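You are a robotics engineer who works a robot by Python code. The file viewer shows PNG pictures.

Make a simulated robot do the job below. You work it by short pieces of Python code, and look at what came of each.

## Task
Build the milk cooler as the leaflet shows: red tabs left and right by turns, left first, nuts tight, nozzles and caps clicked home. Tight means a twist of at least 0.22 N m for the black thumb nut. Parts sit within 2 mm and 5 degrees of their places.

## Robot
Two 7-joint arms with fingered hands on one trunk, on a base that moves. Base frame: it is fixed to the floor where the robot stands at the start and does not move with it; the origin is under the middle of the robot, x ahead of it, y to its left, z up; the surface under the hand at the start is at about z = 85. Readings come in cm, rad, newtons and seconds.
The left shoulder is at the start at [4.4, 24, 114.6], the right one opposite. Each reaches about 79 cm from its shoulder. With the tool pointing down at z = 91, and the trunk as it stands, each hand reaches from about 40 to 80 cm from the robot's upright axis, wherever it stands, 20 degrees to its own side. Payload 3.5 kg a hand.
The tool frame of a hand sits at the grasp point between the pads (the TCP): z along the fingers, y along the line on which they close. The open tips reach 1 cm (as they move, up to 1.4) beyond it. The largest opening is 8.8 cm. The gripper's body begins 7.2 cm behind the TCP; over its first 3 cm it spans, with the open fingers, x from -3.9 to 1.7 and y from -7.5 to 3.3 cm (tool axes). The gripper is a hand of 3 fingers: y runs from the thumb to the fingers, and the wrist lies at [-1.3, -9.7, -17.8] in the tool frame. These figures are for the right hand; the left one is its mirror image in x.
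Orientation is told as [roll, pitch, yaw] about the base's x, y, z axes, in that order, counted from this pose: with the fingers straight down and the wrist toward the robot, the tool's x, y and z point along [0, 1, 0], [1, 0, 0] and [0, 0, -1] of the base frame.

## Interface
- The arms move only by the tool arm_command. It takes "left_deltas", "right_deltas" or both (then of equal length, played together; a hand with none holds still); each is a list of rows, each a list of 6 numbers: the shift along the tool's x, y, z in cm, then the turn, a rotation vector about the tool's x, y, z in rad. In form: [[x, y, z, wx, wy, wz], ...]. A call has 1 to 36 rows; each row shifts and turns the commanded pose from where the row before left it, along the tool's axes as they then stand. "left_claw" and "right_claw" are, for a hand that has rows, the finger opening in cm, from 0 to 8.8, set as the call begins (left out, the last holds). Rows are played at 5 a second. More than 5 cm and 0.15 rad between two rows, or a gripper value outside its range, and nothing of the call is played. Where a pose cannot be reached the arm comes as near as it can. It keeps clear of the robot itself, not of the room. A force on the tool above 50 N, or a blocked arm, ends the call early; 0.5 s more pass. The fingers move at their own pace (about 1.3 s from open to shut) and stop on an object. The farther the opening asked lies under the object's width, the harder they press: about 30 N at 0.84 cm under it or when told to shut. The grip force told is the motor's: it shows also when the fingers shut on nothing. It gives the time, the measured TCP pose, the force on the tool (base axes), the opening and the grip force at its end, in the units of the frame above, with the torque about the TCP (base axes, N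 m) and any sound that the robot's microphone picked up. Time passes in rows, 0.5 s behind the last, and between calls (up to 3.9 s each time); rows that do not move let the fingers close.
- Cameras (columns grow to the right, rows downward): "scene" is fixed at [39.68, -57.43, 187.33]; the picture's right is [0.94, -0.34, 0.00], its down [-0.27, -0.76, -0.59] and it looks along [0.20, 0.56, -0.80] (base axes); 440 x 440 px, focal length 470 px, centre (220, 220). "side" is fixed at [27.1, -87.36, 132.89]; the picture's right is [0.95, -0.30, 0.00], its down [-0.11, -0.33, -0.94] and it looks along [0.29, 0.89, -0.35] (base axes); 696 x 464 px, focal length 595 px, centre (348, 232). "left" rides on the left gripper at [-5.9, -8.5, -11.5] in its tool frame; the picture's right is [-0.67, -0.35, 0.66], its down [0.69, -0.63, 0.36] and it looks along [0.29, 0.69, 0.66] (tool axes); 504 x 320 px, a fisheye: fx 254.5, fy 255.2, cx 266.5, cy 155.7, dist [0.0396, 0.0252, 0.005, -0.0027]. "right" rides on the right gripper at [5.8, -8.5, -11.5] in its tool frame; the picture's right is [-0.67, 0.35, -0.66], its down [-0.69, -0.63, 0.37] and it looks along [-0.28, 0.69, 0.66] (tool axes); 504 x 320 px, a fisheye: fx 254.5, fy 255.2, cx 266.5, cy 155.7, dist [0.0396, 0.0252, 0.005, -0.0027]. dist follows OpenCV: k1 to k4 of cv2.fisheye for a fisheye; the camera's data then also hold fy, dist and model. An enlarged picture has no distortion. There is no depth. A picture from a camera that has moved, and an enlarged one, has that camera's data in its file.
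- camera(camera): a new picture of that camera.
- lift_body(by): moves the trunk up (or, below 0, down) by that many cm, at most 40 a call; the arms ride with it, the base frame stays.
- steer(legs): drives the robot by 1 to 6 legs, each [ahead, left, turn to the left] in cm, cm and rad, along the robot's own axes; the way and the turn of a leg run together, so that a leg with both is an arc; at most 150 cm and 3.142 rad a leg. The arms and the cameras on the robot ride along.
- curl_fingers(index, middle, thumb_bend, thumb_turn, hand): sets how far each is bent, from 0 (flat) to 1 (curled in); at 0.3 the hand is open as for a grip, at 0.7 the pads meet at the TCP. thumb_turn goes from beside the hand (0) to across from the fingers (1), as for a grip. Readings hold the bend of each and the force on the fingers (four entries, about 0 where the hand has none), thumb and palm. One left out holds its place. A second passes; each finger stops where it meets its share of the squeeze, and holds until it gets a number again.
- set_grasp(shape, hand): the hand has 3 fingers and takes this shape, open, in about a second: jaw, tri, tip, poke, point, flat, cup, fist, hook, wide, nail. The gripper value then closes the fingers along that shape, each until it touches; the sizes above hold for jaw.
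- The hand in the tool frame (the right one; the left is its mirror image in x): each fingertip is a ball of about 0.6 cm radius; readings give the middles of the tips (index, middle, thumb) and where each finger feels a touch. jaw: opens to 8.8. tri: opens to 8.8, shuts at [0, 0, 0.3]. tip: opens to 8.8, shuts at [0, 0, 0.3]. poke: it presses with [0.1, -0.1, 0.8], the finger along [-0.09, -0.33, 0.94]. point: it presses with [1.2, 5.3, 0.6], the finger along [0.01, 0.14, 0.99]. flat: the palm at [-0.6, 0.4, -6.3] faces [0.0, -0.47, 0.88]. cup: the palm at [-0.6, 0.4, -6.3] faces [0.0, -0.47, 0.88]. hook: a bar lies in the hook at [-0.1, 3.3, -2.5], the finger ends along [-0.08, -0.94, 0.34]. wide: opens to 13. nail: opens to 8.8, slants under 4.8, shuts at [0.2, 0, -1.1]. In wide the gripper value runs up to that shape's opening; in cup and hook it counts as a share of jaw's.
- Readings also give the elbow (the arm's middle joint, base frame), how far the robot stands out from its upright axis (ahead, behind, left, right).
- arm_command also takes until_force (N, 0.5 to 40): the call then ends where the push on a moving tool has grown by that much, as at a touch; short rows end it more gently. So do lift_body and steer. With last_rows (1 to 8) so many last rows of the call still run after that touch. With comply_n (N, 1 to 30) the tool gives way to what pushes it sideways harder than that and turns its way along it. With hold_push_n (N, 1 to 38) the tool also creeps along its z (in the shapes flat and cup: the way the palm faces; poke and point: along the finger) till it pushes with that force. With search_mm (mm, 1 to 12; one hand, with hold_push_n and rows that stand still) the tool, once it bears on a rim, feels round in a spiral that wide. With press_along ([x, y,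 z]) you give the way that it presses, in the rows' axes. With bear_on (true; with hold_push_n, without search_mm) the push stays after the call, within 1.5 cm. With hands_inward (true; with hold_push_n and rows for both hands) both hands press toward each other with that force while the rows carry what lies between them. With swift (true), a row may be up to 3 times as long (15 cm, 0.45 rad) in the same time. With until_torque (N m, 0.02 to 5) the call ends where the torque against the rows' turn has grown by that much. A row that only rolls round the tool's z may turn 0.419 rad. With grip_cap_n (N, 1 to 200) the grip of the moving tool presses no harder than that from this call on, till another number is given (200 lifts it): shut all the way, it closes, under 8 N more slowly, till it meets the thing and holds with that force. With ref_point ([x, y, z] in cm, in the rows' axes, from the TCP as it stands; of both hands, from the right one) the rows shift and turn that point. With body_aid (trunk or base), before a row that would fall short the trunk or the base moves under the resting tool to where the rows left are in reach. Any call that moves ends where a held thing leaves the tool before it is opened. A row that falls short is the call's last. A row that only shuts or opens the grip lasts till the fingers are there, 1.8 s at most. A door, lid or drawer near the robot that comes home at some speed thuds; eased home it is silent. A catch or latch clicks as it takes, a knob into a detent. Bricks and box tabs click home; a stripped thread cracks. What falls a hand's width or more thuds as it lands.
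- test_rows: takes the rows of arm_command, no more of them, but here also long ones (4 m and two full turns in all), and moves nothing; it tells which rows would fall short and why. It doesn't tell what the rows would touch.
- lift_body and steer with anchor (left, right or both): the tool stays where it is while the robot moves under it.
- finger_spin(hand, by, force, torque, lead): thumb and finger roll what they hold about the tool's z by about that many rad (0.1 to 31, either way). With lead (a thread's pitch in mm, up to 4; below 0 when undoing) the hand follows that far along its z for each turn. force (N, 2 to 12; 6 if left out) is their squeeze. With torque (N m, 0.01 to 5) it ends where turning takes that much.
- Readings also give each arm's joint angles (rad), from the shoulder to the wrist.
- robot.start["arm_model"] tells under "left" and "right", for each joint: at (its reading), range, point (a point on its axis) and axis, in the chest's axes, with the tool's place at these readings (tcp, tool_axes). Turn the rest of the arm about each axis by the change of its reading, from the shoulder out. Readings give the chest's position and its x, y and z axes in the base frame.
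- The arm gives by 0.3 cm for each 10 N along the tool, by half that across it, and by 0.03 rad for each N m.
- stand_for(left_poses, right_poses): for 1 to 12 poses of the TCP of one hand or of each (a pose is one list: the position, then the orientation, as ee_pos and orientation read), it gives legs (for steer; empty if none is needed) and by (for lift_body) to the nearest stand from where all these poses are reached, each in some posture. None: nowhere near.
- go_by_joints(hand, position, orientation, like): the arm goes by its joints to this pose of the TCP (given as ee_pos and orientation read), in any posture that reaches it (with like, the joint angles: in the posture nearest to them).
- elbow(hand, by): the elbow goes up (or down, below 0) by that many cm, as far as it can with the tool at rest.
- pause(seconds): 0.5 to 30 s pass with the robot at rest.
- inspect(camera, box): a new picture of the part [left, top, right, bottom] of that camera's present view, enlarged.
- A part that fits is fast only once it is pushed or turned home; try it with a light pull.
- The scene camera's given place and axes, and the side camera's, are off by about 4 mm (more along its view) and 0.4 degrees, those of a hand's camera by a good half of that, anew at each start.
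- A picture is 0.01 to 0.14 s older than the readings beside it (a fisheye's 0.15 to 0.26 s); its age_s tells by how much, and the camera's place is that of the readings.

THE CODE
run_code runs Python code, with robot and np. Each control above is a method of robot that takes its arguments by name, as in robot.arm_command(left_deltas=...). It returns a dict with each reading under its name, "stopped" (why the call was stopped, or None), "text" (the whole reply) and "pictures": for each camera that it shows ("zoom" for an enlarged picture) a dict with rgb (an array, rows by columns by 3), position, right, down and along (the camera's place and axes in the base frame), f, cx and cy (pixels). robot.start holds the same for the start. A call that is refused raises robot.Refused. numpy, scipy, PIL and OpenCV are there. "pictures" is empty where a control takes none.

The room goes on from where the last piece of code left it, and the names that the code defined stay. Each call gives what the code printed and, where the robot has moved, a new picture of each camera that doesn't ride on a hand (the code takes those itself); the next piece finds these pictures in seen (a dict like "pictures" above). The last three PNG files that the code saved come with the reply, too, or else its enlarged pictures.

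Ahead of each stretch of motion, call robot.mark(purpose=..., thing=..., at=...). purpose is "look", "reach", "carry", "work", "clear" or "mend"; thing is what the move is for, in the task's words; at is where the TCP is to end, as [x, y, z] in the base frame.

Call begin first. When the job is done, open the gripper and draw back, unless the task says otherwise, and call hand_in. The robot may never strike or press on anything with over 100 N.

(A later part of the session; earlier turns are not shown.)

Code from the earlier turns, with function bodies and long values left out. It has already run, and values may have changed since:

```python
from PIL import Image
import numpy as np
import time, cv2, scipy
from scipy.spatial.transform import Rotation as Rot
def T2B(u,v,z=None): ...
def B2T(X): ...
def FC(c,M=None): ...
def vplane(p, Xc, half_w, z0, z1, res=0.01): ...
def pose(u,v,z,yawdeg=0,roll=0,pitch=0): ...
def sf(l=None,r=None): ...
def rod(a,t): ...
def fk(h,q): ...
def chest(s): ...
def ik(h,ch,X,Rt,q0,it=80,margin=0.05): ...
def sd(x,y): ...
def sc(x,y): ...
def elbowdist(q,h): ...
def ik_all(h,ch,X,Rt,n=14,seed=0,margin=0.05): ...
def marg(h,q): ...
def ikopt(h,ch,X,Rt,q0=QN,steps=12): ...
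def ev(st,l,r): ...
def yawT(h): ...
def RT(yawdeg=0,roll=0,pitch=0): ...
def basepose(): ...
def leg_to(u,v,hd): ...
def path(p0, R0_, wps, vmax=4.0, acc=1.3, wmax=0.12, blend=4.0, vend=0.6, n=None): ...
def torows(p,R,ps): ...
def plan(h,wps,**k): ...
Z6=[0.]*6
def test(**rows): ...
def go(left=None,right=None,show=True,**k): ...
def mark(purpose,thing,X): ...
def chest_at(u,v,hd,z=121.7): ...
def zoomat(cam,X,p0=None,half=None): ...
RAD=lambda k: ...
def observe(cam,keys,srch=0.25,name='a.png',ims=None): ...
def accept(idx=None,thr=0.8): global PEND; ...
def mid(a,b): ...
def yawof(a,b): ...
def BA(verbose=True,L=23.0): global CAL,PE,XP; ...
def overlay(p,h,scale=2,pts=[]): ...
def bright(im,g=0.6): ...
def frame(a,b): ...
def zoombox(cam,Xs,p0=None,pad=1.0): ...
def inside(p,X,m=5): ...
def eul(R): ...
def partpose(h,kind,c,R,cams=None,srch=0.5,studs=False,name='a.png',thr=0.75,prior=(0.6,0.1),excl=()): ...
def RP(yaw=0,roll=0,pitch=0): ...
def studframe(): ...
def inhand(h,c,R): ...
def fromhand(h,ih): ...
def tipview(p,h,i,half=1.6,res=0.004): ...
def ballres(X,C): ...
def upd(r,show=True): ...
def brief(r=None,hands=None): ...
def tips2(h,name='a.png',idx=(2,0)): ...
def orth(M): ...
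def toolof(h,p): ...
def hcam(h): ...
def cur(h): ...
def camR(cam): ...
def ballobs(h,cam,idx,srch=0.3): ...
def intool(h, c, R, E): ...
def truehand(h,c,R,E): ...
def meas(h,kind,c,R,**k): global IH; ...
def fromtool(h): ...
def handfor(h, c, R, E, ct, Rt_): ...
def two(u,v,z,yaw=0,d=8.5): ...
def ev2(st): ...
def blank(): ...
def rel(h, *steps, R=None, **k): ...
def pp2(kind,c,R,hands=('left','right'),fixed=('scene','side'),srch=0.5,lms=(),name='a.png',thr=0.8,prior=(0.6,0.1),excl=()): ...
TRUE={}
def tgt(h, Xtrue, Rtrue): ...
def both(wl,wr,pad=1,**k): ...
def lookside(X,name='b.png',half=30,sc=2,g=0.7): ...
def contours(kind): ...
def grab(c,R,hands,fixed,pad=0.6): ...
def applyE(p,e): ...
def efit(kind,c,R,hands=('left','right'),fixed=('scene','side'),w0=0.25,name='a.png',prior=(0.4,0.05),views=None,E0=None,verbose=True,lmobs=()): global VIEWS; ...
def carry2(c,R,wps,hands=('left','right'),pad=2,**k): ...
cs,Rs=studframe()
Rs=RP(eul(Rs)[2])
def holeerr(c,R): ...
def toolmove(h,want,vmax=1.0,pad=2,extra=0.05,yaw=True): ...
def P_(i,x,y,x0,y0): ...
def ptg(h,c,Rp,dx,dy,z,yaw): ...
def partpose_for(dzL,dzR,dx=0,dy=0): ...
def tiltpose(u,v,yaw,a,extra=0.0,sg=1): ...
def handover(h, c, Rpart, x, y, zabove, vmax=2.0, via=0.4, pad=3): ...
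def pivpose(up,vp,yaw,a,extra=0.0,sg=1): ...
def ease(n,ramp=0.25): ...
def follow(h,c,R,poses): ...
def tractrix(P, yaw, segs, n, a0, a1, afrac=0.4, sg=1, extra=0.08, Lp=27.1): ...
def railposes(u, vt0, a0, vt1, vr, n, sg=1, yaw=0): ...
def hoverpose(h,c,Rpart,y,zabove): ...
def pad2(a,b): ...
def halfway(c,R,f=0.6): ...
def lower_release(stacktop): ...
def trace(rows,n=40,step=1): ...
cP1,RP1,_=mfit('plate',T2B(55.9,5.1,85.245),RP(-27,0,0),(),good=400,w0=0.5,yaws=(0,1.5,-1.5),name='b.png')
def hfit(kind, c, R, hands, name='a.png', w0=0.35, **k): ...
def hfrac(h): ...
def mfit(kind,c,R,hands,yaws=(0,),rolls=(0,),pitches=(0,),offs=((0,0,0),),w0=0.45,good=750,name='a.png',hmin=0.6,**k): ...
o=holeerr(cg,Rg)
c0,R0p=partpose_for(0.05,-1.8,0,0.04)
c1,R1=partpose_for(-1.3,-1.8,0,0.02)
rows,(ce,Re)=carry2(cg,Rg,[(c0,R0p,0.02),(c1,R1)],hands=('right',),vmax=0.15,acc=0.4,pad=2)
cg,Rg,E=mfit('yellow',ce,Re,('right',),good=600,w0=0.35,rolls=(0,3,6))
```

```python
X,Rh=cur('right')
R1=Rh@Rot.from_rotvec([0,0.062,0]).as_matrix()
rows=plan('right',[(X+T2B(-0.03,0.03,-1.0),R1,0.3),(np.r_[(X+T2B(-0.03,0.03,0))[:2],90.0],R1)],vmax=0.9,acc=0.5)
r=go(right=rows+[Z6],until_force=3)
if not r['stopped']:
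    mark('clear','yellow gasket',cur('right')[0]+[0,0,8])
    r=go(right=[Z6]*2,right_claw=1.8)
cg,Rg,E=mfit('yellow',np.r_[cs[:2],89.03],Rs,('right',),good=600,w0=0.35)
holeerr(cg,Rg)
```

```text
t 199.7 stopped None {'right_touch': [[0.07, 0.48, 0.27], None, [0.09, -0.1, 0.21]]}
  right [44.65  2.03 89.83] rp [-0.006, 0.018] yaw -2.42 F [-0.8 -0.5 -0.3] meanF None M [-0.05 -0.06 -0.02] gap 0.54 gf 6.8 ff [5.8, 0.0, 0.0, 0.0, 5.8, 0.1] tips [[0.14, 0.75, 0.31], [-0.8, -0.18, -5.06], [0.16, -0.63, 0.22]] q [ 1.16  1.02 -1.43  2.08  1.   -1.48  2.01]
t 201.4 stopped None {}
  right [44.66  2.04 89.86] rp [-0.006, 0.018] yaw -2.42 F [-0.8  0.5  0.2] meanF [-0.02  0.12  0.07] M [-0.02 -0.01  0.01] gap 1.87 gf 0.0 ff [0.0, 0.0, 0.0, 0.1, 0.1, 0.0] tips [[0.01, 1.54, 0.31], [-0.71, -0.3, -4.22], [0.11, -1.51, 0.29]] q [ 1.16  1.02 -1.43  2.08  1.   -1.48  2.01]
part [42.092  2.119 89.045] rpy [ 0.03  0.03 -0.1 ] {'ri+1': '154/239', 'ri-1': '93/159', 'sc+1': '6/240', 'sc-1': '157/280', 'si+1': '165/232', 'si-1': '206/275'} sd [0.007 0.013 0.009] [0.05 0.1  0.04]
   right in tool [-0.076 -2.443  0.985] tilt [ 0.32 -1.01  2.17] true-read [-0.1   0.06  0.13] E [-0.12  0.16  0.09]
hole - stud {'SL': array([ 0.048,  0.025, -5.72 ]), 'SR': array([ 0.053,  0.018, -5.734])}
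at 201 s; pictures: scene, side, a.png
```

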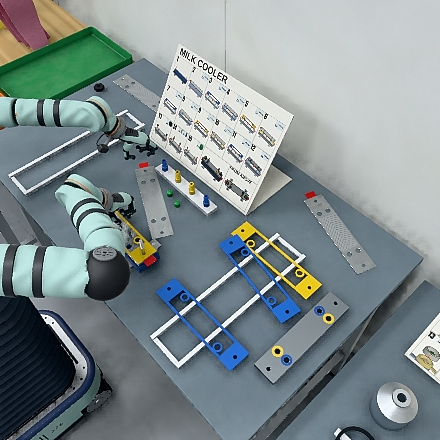

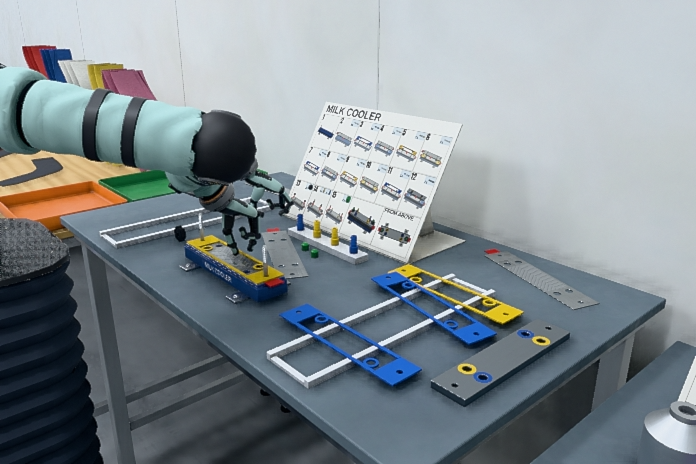

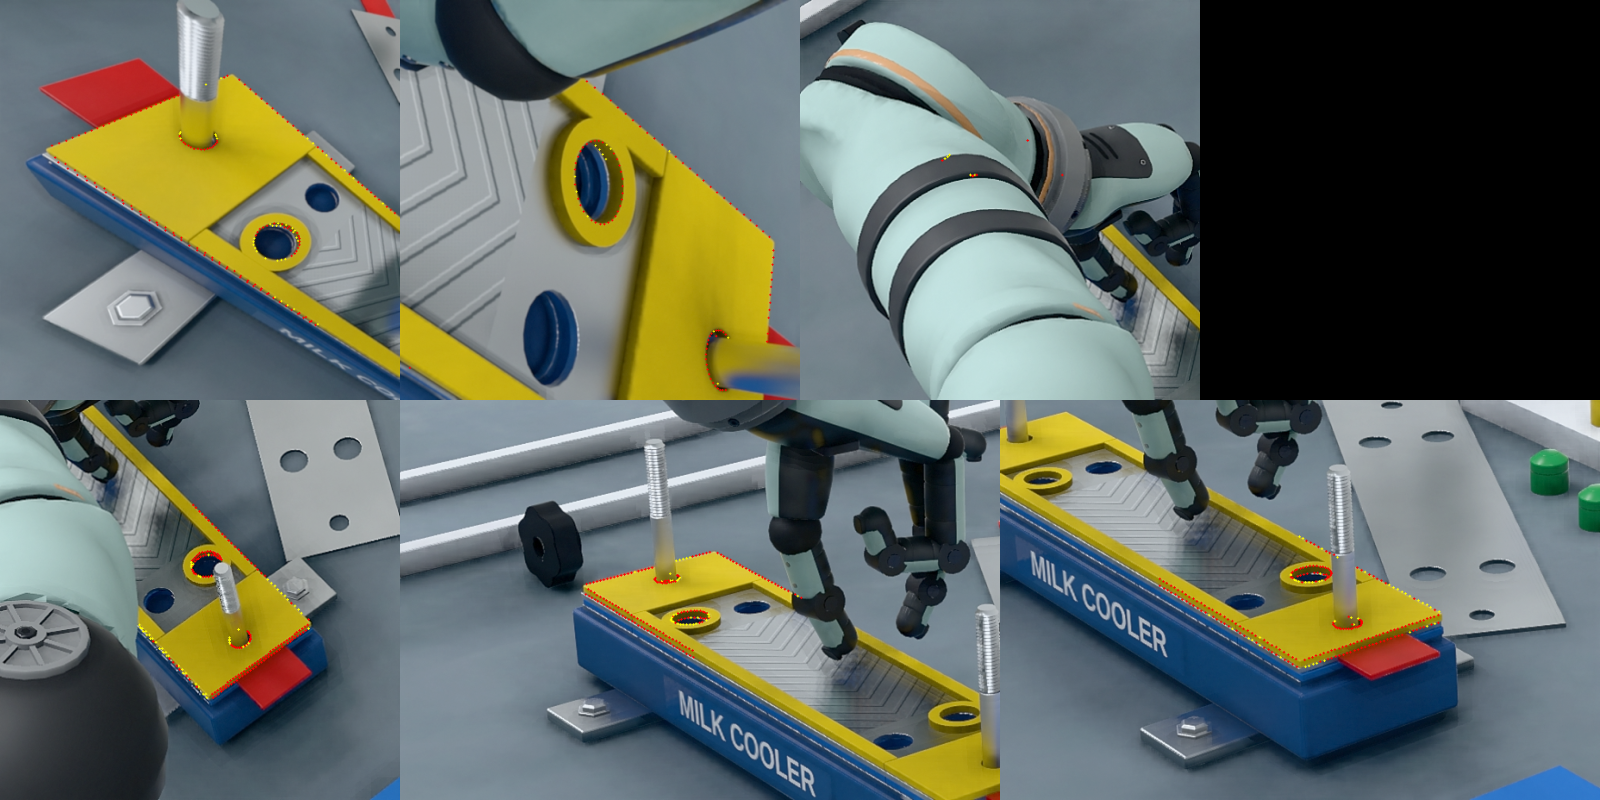

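```python
ACT=['left']
cp,Rp,E=mfit('plate',cP1,RP1,('left',),good=600,w0=0.35)
rl,Xr=handover('left',cp,Rp,-14.05,0.0,-0.1,via=0,pad=2)
mark('reach','plate',Xr)
rr=plan('right',[(cur('right')[0]+[0,0,8],RT(0),3.0),(T2B(45,-3,101),RT(0))],vmax=3.0)
rows=pad2(rl,rr+[Z6])
r=go(**rows)
cp,Rp,E=mfit('plate',cp,Rp,('left',),good=600,w0=0.35)
```

```text
part [55.863  5.219 85.259] rpy [ 1.000e-02 -6.000e-02 -2.643e+01] {'le+1': '244/270', 'le-1': '37/39', 'sc+1': '201/235', 'sc-1': '219/253', 'si+1': '161/230', 'si-1': '176/251'} sd [0.004 0.012 0.009] [0.03 0.13 0.02]
   left in tool [-14.11    0.205   2.752] tilt [-0.04 -0.17  0.07] true-read [ 0.01 -0.    0.04] E [-0.05 -0.01  0.07]
t 203.4 stopped None {}
  left [62.3  17.72 85.32] rp [0.001, 0.001] yaw -26.54 F [ 0.8 -0.4 -0.2] meanF None M [ 0.02 -0.02 -0.01] gap 3.21 gf 0.1 ff [0.1, 0.0, 0.1, 0.1, 0.0, 0.0] tips [[-0.1, 2.23, -1.12], [0.79, -0.3, -3.9], [-0.1, -2.21, -1.06]] q [ 1.16  0.15 -0.89  0.71  1.01 -0.94  0.55]
part [55.861  5.217 85.26 ] rpy [-2.000e-02  6.000e-02 -2.644e+01] {'le+1': '241/270', 'le-1': '4/4', 'sc+1': '170/235', 'sc-1': '214/253', 'si+1': '139/230', 'si-1': '173/251'} sd [0.004 0.012 0.009] [0.03 0.14 0.03]
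   left in tool [-13.974  -0.053  -0.055] tilt [-0.02 -0.16  0.04] true-read [-0.16 -0.01 -0.12] E [ 0.   -0.11  0.12]
at 203 s; pictures: scene, side, a.png
```

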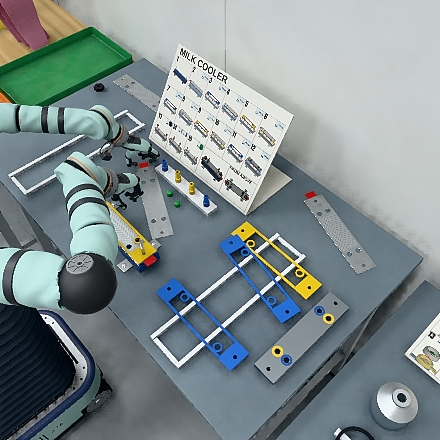

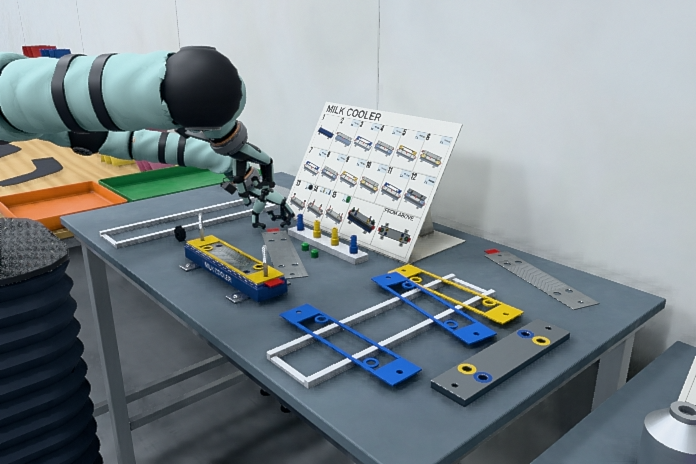

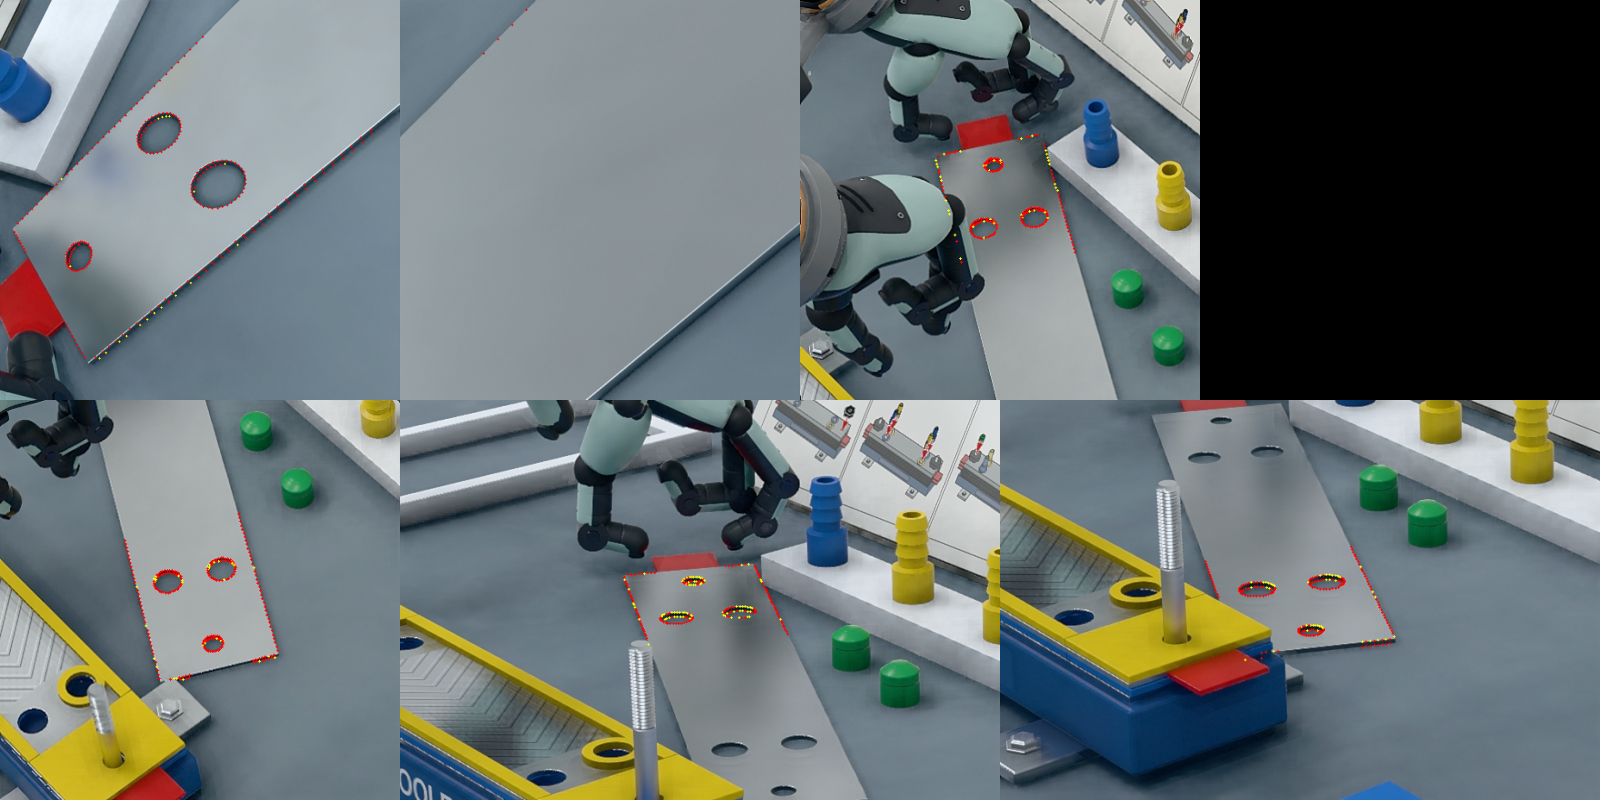

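```python
r=go(left=[[0.05,-0.03,0.3,0,0,0],[0,0,0.25,0,0,0]]+[Z6]*3,hold_push_n=3)
r=go(left=[Z6]*3,left_claw=0,grip_cap_n=5.5,hold_push_n=3)
cp,Rp,E=mfit('plate',cp,Rp,('left',),good=600,w0=0.35)
def dragposes(P,yaw,segs,a1,vr,n,sg,afrac=0.8,Lp=27.1,lower=True,ramp=0.25):
    # tractrix drag with rising tilt, then lowering over the rail edge at v=vr (end heading must be ~0)
    K=[];q=np.r_[P[:2],yaw];tot=sum(np.hypot(a,np.radians(t)*Lp) for a,t in segs);s=0
    K.append(pivpose(*q,0,0.1,sg))
    for adv,turn in segs:
        for i in range(100):
            ym=np.radians(q[2]+turn/200);q=q+np.r_[-sg*np.array([-np.sin(ym),np.cos(ym)])*adv/100,turn/100]
            s+=np.hypot(adv,np.radians(turn)*Lp)/100
            K.append(pivpose(*q,a1*np.sin(min(1,s/tot/afrac)*np.pi/2),0.1,sg))
    if lower:
        d=abs(q[1]-vr);ac=np.degrees(np.arctan(1.2/d))
        for a in np.linspace(a1,0,80)[1:]:
            if a>ac: K.append(pivpose(*q,a,0.1,sg))
            else:
                R=RP(q[2],0,0)@Rot.from_euler('x',-a*sg,degrees=True).as_matrix()
                K.append((T2B(q[0],vr,86.25+0.1*a/ac)+R@np.array([0,sg*(np.hypot(d,1.2)-13),0.2]),R))
    Pp=np.array([c+R@np.array([0,-sg*14.1,0]) for c,R in K]);dS=np.linalg.norm(np.diff(Pp,axis=0)*[1,1,2.0],axis=1);S=np.r_[0,np.cumsum(dS)]
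    idx=np.interp(ease(n,ramp)*S[-1],S,np.arange(len(K)));out=[]
    for x in idx:
        i=min(int(x),len(K)-2);f=x-i;Ra=K[i][1];w=Rot.from_matrix(K[i+1][1]@Ra.T).as_rotvec()
        out.append((K[i][0]*(1-f)+K[i+1][0]*f,Rot.from_rotvec(w*f).as_matrix()@Ra))
    print('end',q.round(2),'centre',B2T(out[-1][0]).round(2),'pinch path',S[-1].round(1))
    return out
Pv=B2T(cp+Rp@np.array([0,-13,0]));y0=eul(Rp)[2];print(Pv,y0)
poses=dragposes(Pv,y0,[(3,4),(24.5,-y0-4),(2.0,0)],9.2,30.3,22,-1)
rows=follow('left',cp,Rp,poses)+[Z6]
print(np.abs(np.array(rows)).max(0));test(left=rows);trace(dict(left=rows))
```

```text
t 204.6 stopped None {'left_touch': [[-0.45, 1.96, -0.56], None, [0.14, -2.02, -0.44]]}
  left [62.23 17.68 84.52] rp [-0.002, 0.001] yaw -26.36 F [ 1.  -0.8  4.6] meanF [0.22 0.03 2.72] M [-0.05 -0.03  0.01] gap 3.23 gf 0.1 ff [3.5, 0.0, 0.1, 0.0, 0.7, 0.1] tips [[-0.1, 2.23, -1.12], [0.79, -0.3, -3.9], [-0.17, -2.24, -1.21]] q [ 1.16  0.13 -0.9   0.66  1.01 -0.9   0.51]
t 205.7 stopped None {'left_touch': [[-0.01, 1.28, -0.57], None, [0.08, -1.5, -0.6]]}
  left [62.19 17.82 84.42] rp [0.001, 0.001] yaw -26.48 F [-2.  -0.2  3. ] meanF [ 0.41 -0.23  3.37] M [ 0.01  0.02 -0.05] gap 2.38 gf 5.5 ff [5.1, 0.0, 0.0, 0.0, 6.2, 0.0] tips [[-0.19, 1.68, -1.1], [0.8, -0.33, -4.2], [-0.07, -1.84, -1.12]] q [ 1.16  0.13 -0.9   0.67  1.01 -0.91  0.52]
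part [55.807  5.264 85.257] rpy [-2.000e-02  4.000e-02 -2.606e+01] {'le+1': '237/270', 'sc+1': '163/235', 'sc-1': '216/253', 'si+1': '133/230', 'si-1': '176/251'} sd [0.004 0.012 0.009] [0.03 0.14 0.03]
   left in tool [-13.974  -0.121  -0.838] tilt [ 0.03 -0.12  0.49] true-read [-0.04 -0.11 -0.01] E [ 0.12 -0.03 -0.04]
[50.09667142 -6.4144377  85.26097975] -26.055370640849016
end [55.98 22.22 -0.  ] centre [55.98 35.14 86.45] pinch path 40.0
[2.15816339 0.91244819 0.98670647 0.00512497 0.04781591 0.03183876]
test: every row is in reach
left [[62.2, 18.1, 84.6], [62.1, 18.9, 84.8], [61.9, 20.2, 85.1], [61.7, 21.9, 85.6], [61.6, 23.8, 86.1], [61.5, 25.8, 86.6], [61.3, 27.8, 87.0], [61.0, 29.9, 87.4], [60.7, 31.9, 87.8], [60.3, 34.0, 88.2], [59.8, 36.1, 88.5], [59.2, 38.3, 88.7], [58.6, 40.4, 88.8], [57.9, 42.5, 88.8], [57.2, 44.6, 88.9], [56.4, 46.7, 88.9], [56.2, 48.9, 88.9], [56.2, 49.2, 87.9], [56.2, 49.2, 87.0], [56.2, 49.2, 86.2], [56.2, 49.2, 85.8], [56.2, 49.2, 85.6], [56.2, 49.2, 85.6]]
at 206 s; pictures: scene, side, a.png
```

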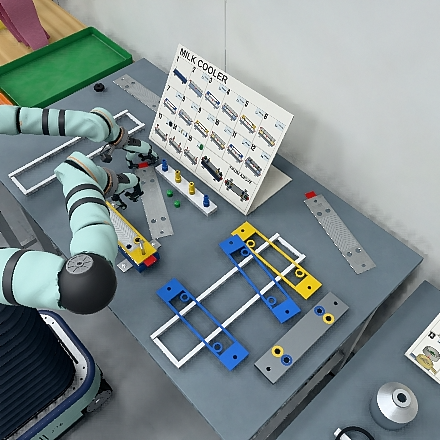

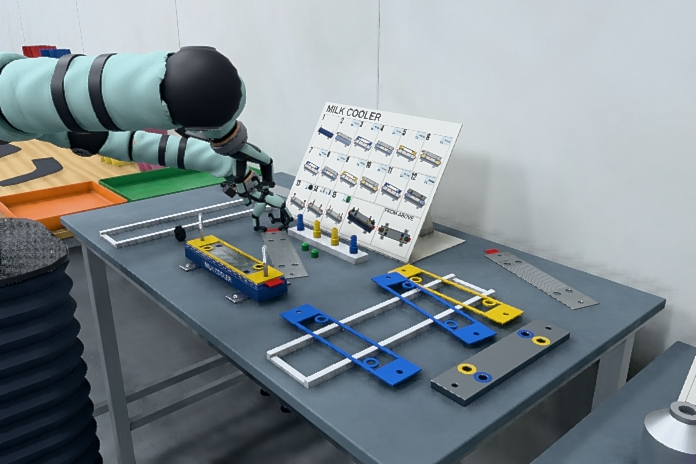

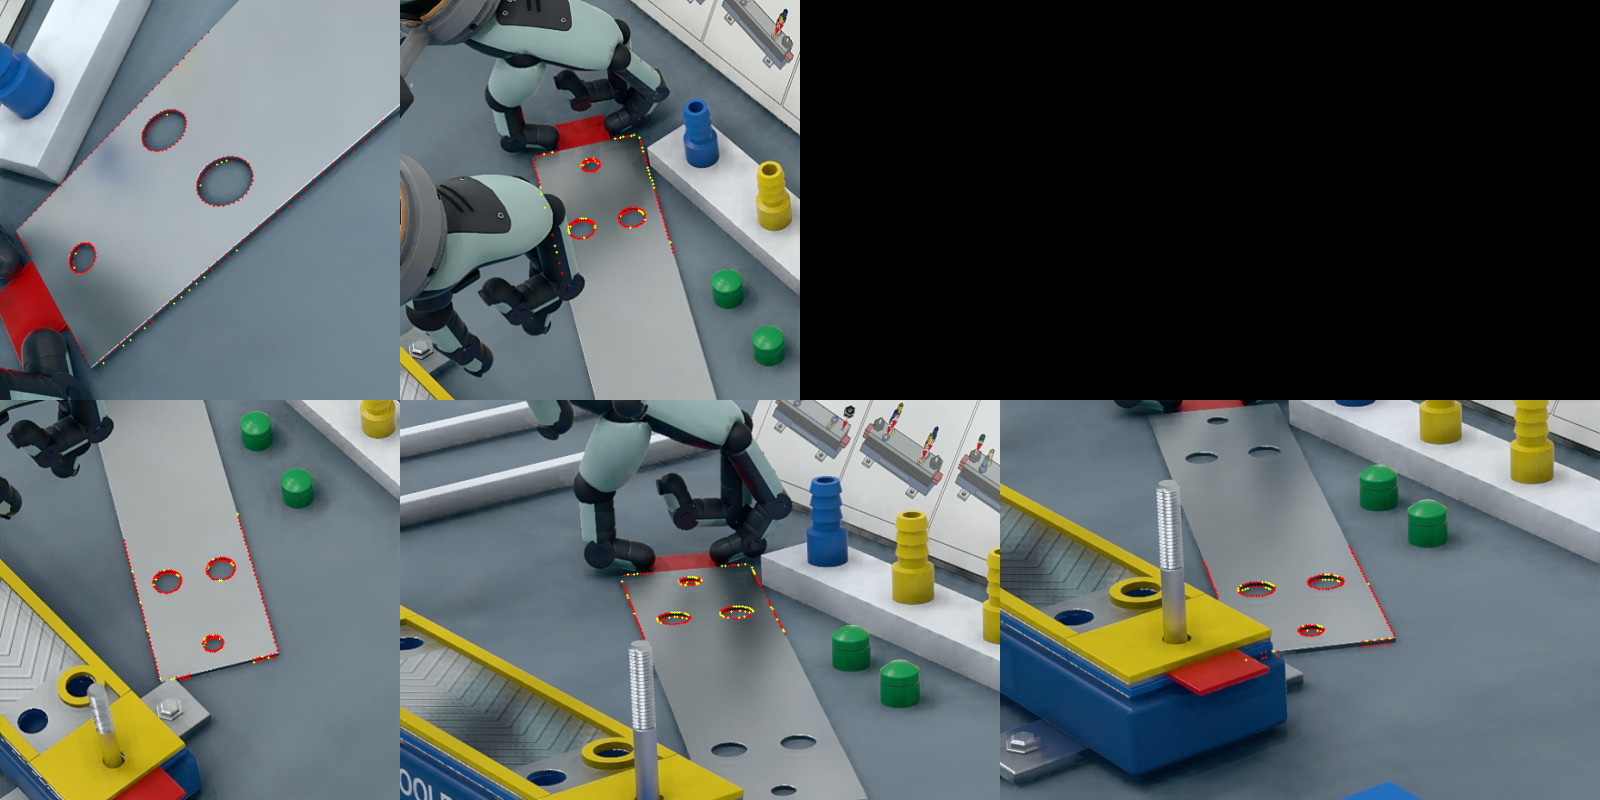

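```python
mark('carry','plate',T2B(56.2,49.2,85.6))
r=go(left=rows)
ce,Re=poses[-1]
cp,Rp,E=mfit('plate',ce,Re,('left',),good=550,w0=0.45,yaws=(0,-2,2,-4,4))
```

```text
t 210.5 stopped None {'left_touch': [[0.22, 1.28, -0.45], None, [0.15, -1.56, -0.48]]}
  left [56.03 49.19 85.55] rp [0.003, 0.0] yaw -0.30 F [-0.3  0.9  1.3] meanF None M [ 0.03 -0.01  0.  ] gap 2.18 gf 5.6 ff [6.0, 0.0, 0.0, 0.0, 6.1, 0.0] tips [[-0.23, 1.71, -0.99], [0.73, -0.26, -4.85], [-0.25, -1.96, -1.15]] q [ 0.69  0.88 -0.7   1.47  0.99 -1.13  0.96]
part [55.834 35.248 86.6  ] rpy [-1.7   0.06  0.02] {'le+1': '223/271', 'sc+1': '125/269', 'sc-1': '136/290', 'si+1': '134/259', 'si-1': '187/281'} sd [0.006 0.014 0.008] [0.04 0.09 0.04]
   left in tool [-14.008  -0.067  -1.081] tilt [-1.75 -0.04  0.36] true-read [-0.05  0.07 -0.02] E [0.01 0.14 0.02]
at 211 s; pictures: scene, side, a.png
```

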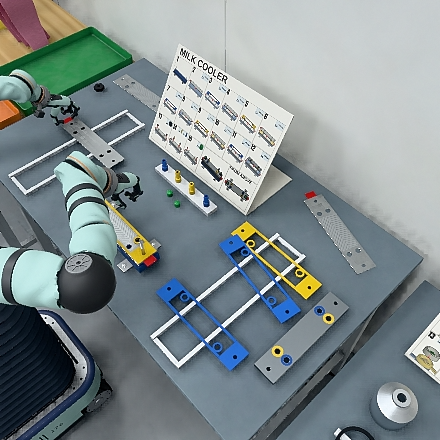

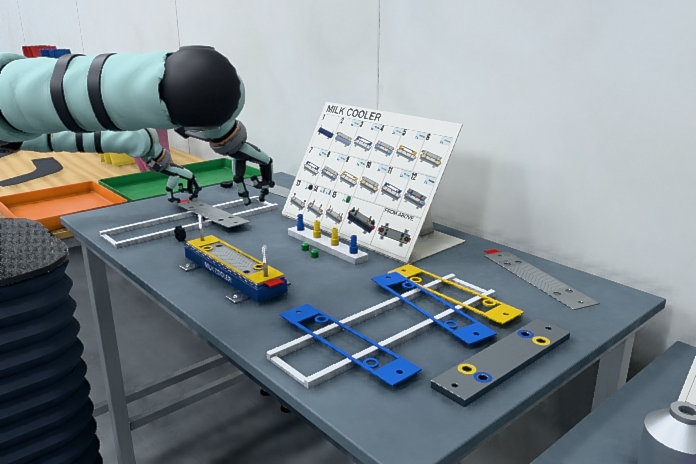

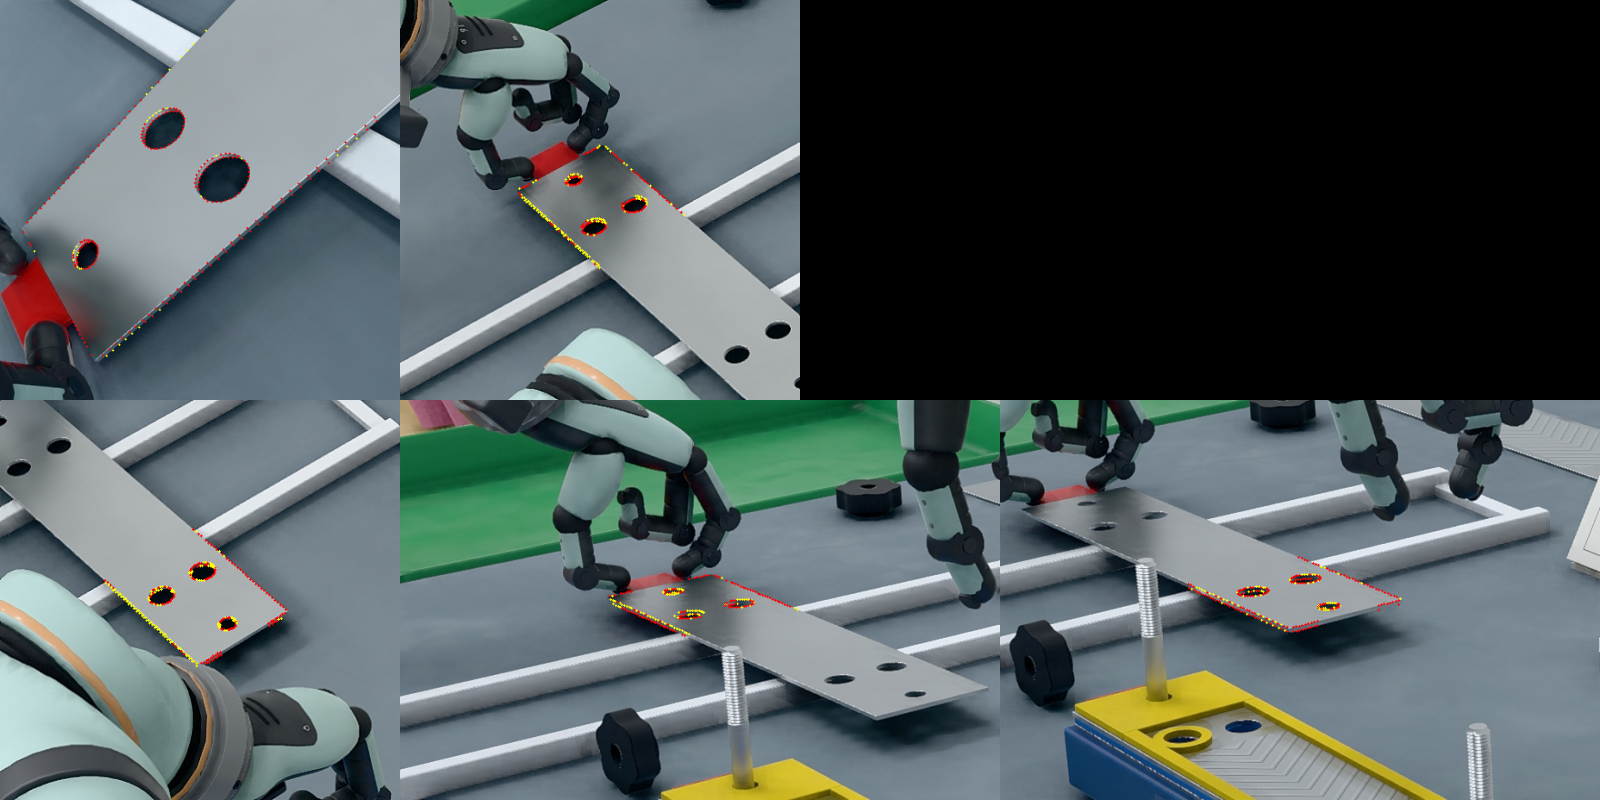

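```python
def pitchR(p,yaw=0.0):
    # p>0: finger side down
    return RP(yaw,0,0)@Rot.from_euler('y',p,degrees=True).as_matrix()@RP(0,0,0).T@RT(0)
def ballpose(u,v,z,p,b,yaw=0.0):
    R=pitchR(p,yaw);return T2B(u,v,z)-R@np.array(b),R
BI=np.array([-0.08,2.87,-1.22]);BT=np.array([-0.1,-2.87,-1.25])
Xb,Rb=ballpose(59.5,35.65,87.3,15.5,BI)
print('thumb',B2T(Xb+Rb@BT),'tcp',B2T(Xb))
Xr,Rr=tgt('left',Xb,Rb)
X0,R0_=cur('left')
mark('work','plate',Xr)
r=go(left=[Z6],left_claw=4.5,grip_cap_n=10,show=False)
rows=plan('left',[(X0+T2B(0,-0.5,2.6),None,1.5),(Xr+T2B(0,2,0.8),Rr,1.5),(Xr,Rr)],vmax=2.5)+[Z6]*2
test(left=rows);trace(dict(left=rows))
r=go(left=rows)
cp,Rp,E=mfit('plate',T2B(55.83,35.25,86.45),RP(0,0,0),('left',),good=550,w0=0.45,yaws=(0,-2,2))
```

```text
thumb [53.97677835 35.63       88.86285719] tcp [56.40834978 35.73       86.89134499]
test: every row is in reach
left [[56.1, 49.0, 86.5], [56.1, 47.8, 88.1], [56.2, 45.3, 88.0], [56.3, 42.8, 87.9], [56.4, 40.3, 87.8], [56.4, 37.9, 87.6], [56.5, 36.4, 87.2], [56.5, 35.7, 86.9], [56.5, 35.7, 86.9], [56.5, 35.7, 86.9]]
t 215.3 stopped None {}
  left [56.35 35.67 86.97] rp [-0.006, 0.271] yaw 0.11 F [0.1 0.3 0.4] meanF [-0.05 -0.28  0.01] M [-0.03 -0.03 -0.01] gap 4.37 gf 0.1 ff [0.0, 0.0, 0.0, 0.0, 0.1, 0.0] tips [[0.03, 2.95, -0.99], [0.68, -0.3, -3.84], [0.0, -2.9, -1.09]] q [ 0.96  0.59 -0.81  1.28  1.23 -1.56  1.18]
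part [55.828 35.234 86.445] rpy [ 0.01 -0.    0.09] {'le+1': '142/226', 'le-1': '184/228', 'sc+1': '54/269', 'sc-1': '153/290', 'si+1': '117/262', 'si-1': '161/283'} sd [0.006 0.016 0.008] [0.05 0.09 0.03]
   left in tool [-0.409 -0.286  0.501] tilt [  0.34 -15.44  -0.04] true-read [-0.11 -0.02 -0.12] E [ 0.01 -0.12 -0.11]
at 215 s; pictures: scene, side, a.png
```

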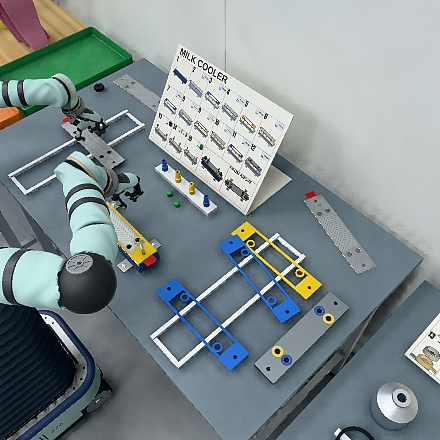

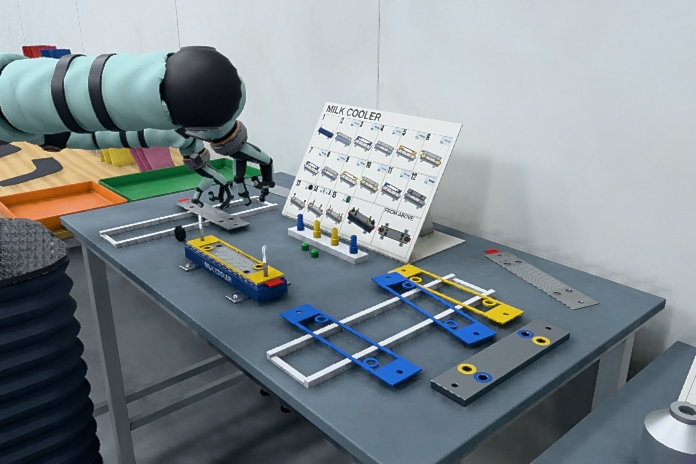

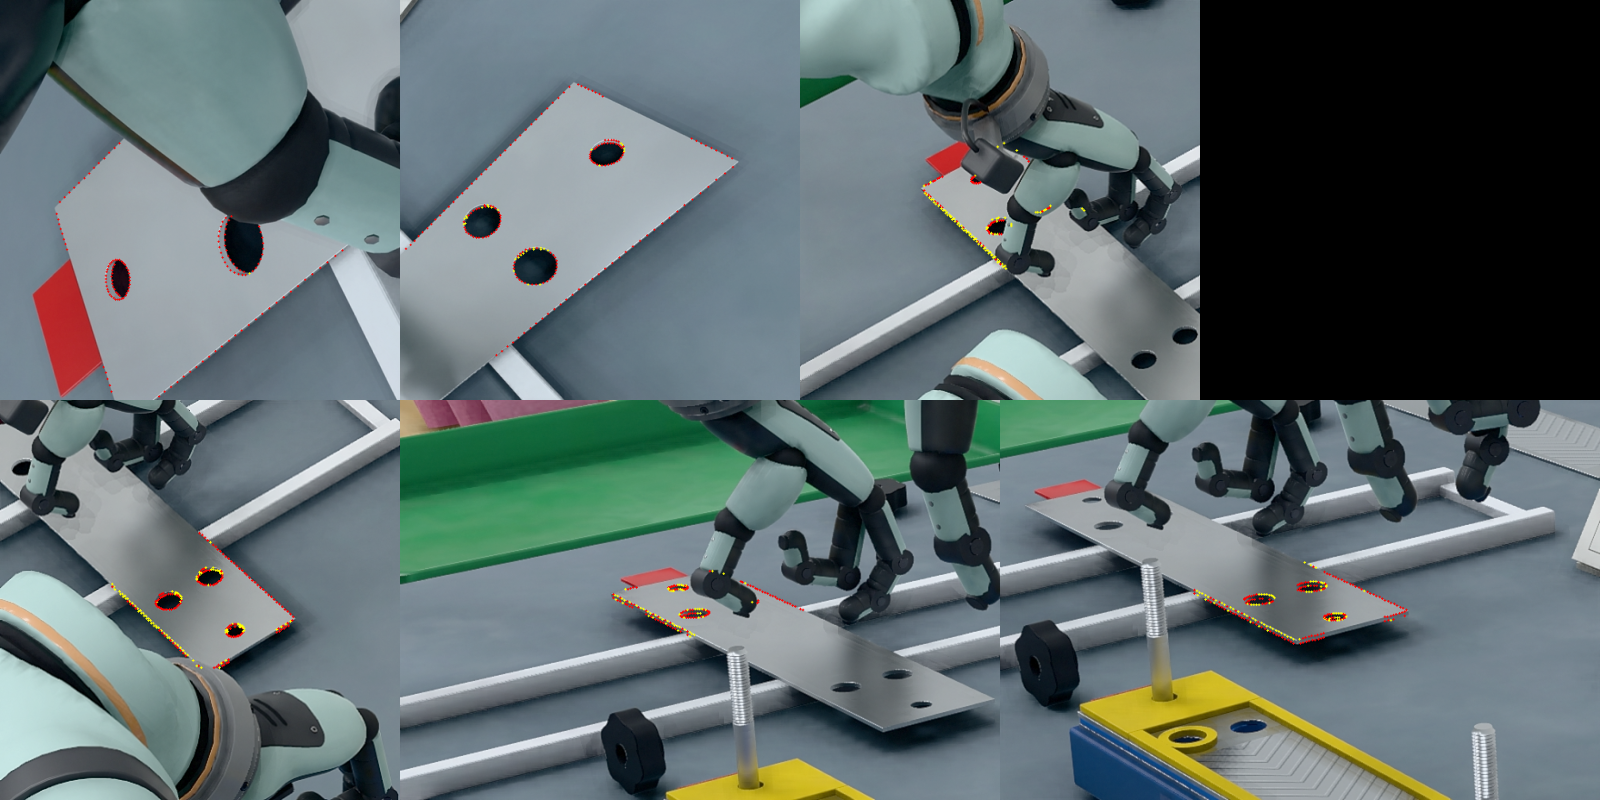

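```python
BI=np.array([0.0,2.93,-1.2]);BT=np.array([0,-2.9,-1.27])
def ball(h,b): return B2T(TRUE[h][0]+TRUE[h][1]@b)
b=ball('left',BI);print(b)
rows=rel('left',(59.45-b[0],0,85.76-b[2],0.1),(58.33-b[0],0,85.76-b[2]),vmax=0.6,acc=0.5)+[Z6]*2
r=go(left=rows,until_force=5)
cp,Rp,E=mfit('plate',cp,Rp,('left',),good=550,w0=0.45,offs=((0,0,0),(-0.5,0,0)),yaws=(0,-2,2))
print(ball('left',BI),ball('left',BT),B2T(cp+Rp@np.array([2.9,0.4,-0.2])),B2T(cp+Rp@np.array([-2.9,0.4,-0.2])))
```

```text
[59.38008272 35.65492467 87.22560898]
t 216.9 stopped None {'left_touch': [[0.04, 2.79, -1.57], None, None]}
  left [55.37 35.66 85.44] rp [-0.004, 0.271] yaw 0.11 F [ 0.7  0.3 -1.4] meanF [ 0.02 -0.21 -0.79] M [-0.02  0.02 -0.07] gap 4.42 gf 0.1 ff [1.2, 0.0, 0.1, 0.1, 0.1, 0.0] tips [[-0.05, 2.92, -1.12], [0.68, -0.3, -3.84], [0.0, -2.9, -1.09]] q [ 0.92  0.59 -0.82  1.3   1.2  -1.54  1.19]
part [55.456 35.221 86.458] rpy [-0.02  0.03 -0.17] {'le+1': '171/233', 'le-1': '197/269', 'sc+1': '44/269', 'sc-1': '155/290', 'si+1': '91/262', 'si-1': '149/283'} sd [0.006 0.016 0.009] [0.05 0.09 0.04]
   left in tool [-0.466 -0.119 -1.129] tilt [  0.42 -15.57  -0.41] true-read [-0.11  0.02 -0.1 ] E [-0.03  0.16 -0.03]
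[58.40896846 35.69424894 85.70362858] [52.81263375 35.68184646 87.3390747 ] [58.35669482 35.61198055 86.25682241] [52.55672089 35.62915446 86.25956035]
at 217 s; pictures: scene, side, a.png
```

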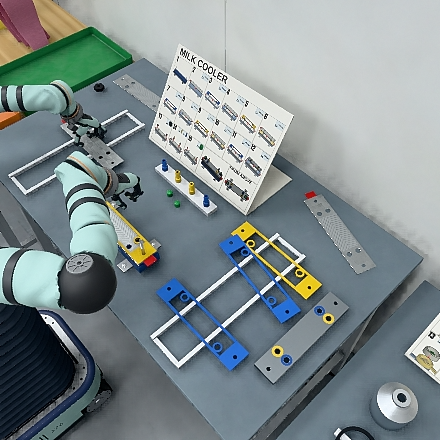

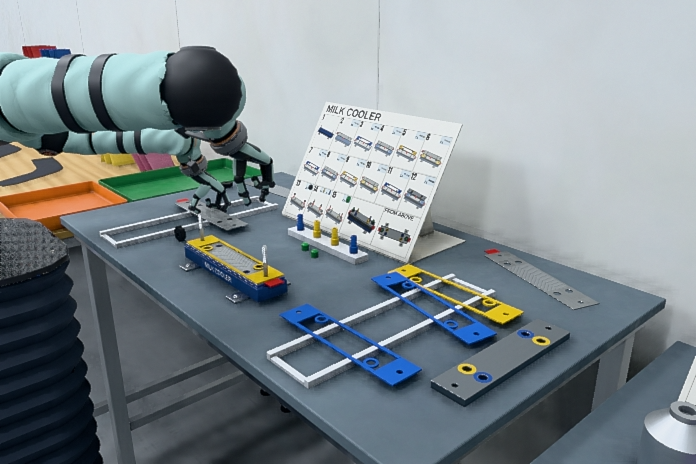

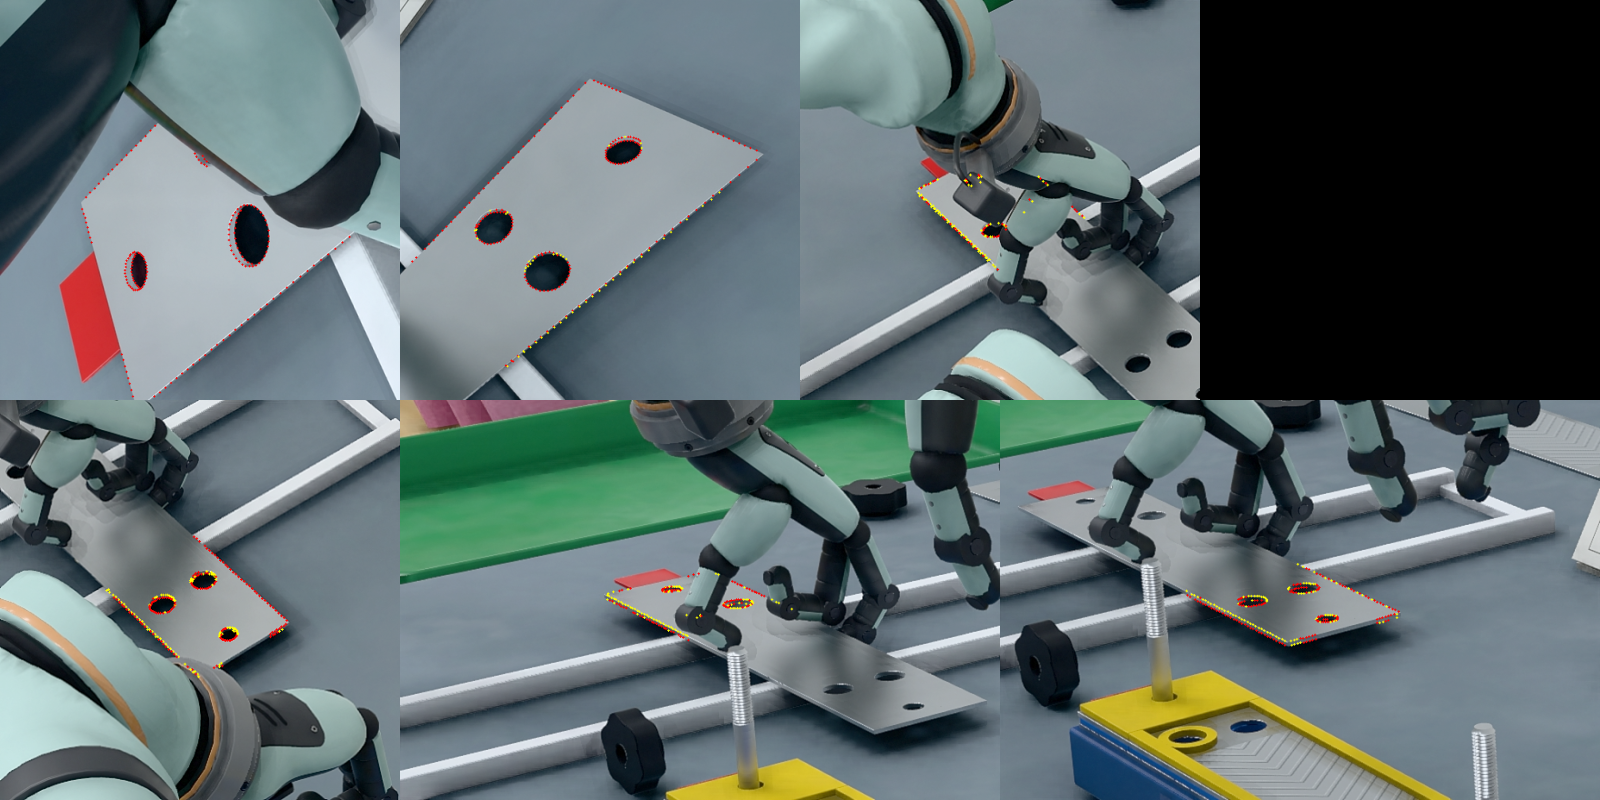

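```python
def follow_tool(h,poses):
    X,Rh=TRUE[h];return torows(X,Rh,poses)
PU=52.56;VF=35.69
poses=[]
for f in ease(11,0.3):
    th=np.radians(70*f);e=-0.05+0.55*f;s=5.8-e;r_=0.55
    poses.append(ballpose(PU+s*np.cos(th)+r_*np.sin(th),VF,86.25+s*np.sin(th)-r_*np.cos(th),15.5*(1-f),BI))
rows=follow_tool('left',poses)+[Z6]*2
print(np.abs(np.array(rows)).max(0));test(left=rows)
r=go(left=rows)
def tiltplate(pu,th,v=35.22):
    R=RP(0,0,0)@Rot.from_euler('y',-th,degrees=True).as_matrix();return T2B(pu,v,86.25)+R@np.array([2.9,0,0.2]),R
ce,Re=tiltplate(PU,70)
lookside(ce,'b.png',40,2)
p=hcam('left');Image.fromarray(bright(cv2.resize(p['rgb'],None,fx=2,fy=2),0.7)).save('a.png')
```

```text
[0.00916888 0.59332754 0.60695072 0.03131822 0.00657729 0.00223663]
test: every row is in reach
t 219.6 stopped None {'left_touch': [[0.0, 2.29, -1.19], None, None]}
  left [52.14 35.52 89.98] rp [0.001, 0.002] yaw -0.07 F [ 0.9  0.1 -0.3] meanF [ 0.3  -0.15 -0.26] M [-0.03  0.01  0.  ] gap 4.34 gf 0.0 ff [0.4, 0.1, 0.0, 0.1, 0.0, 0.0] tips [[0.0, 2.84, -1.09], [0.68, -0.3, -3.84], [0.0, -2.9, -1.09]] q [ 0.8   0.75 -0.82  1.77  0.97 -1.56  1.45]
at 220 s; pictures: scene, side, b.png, a.png
```

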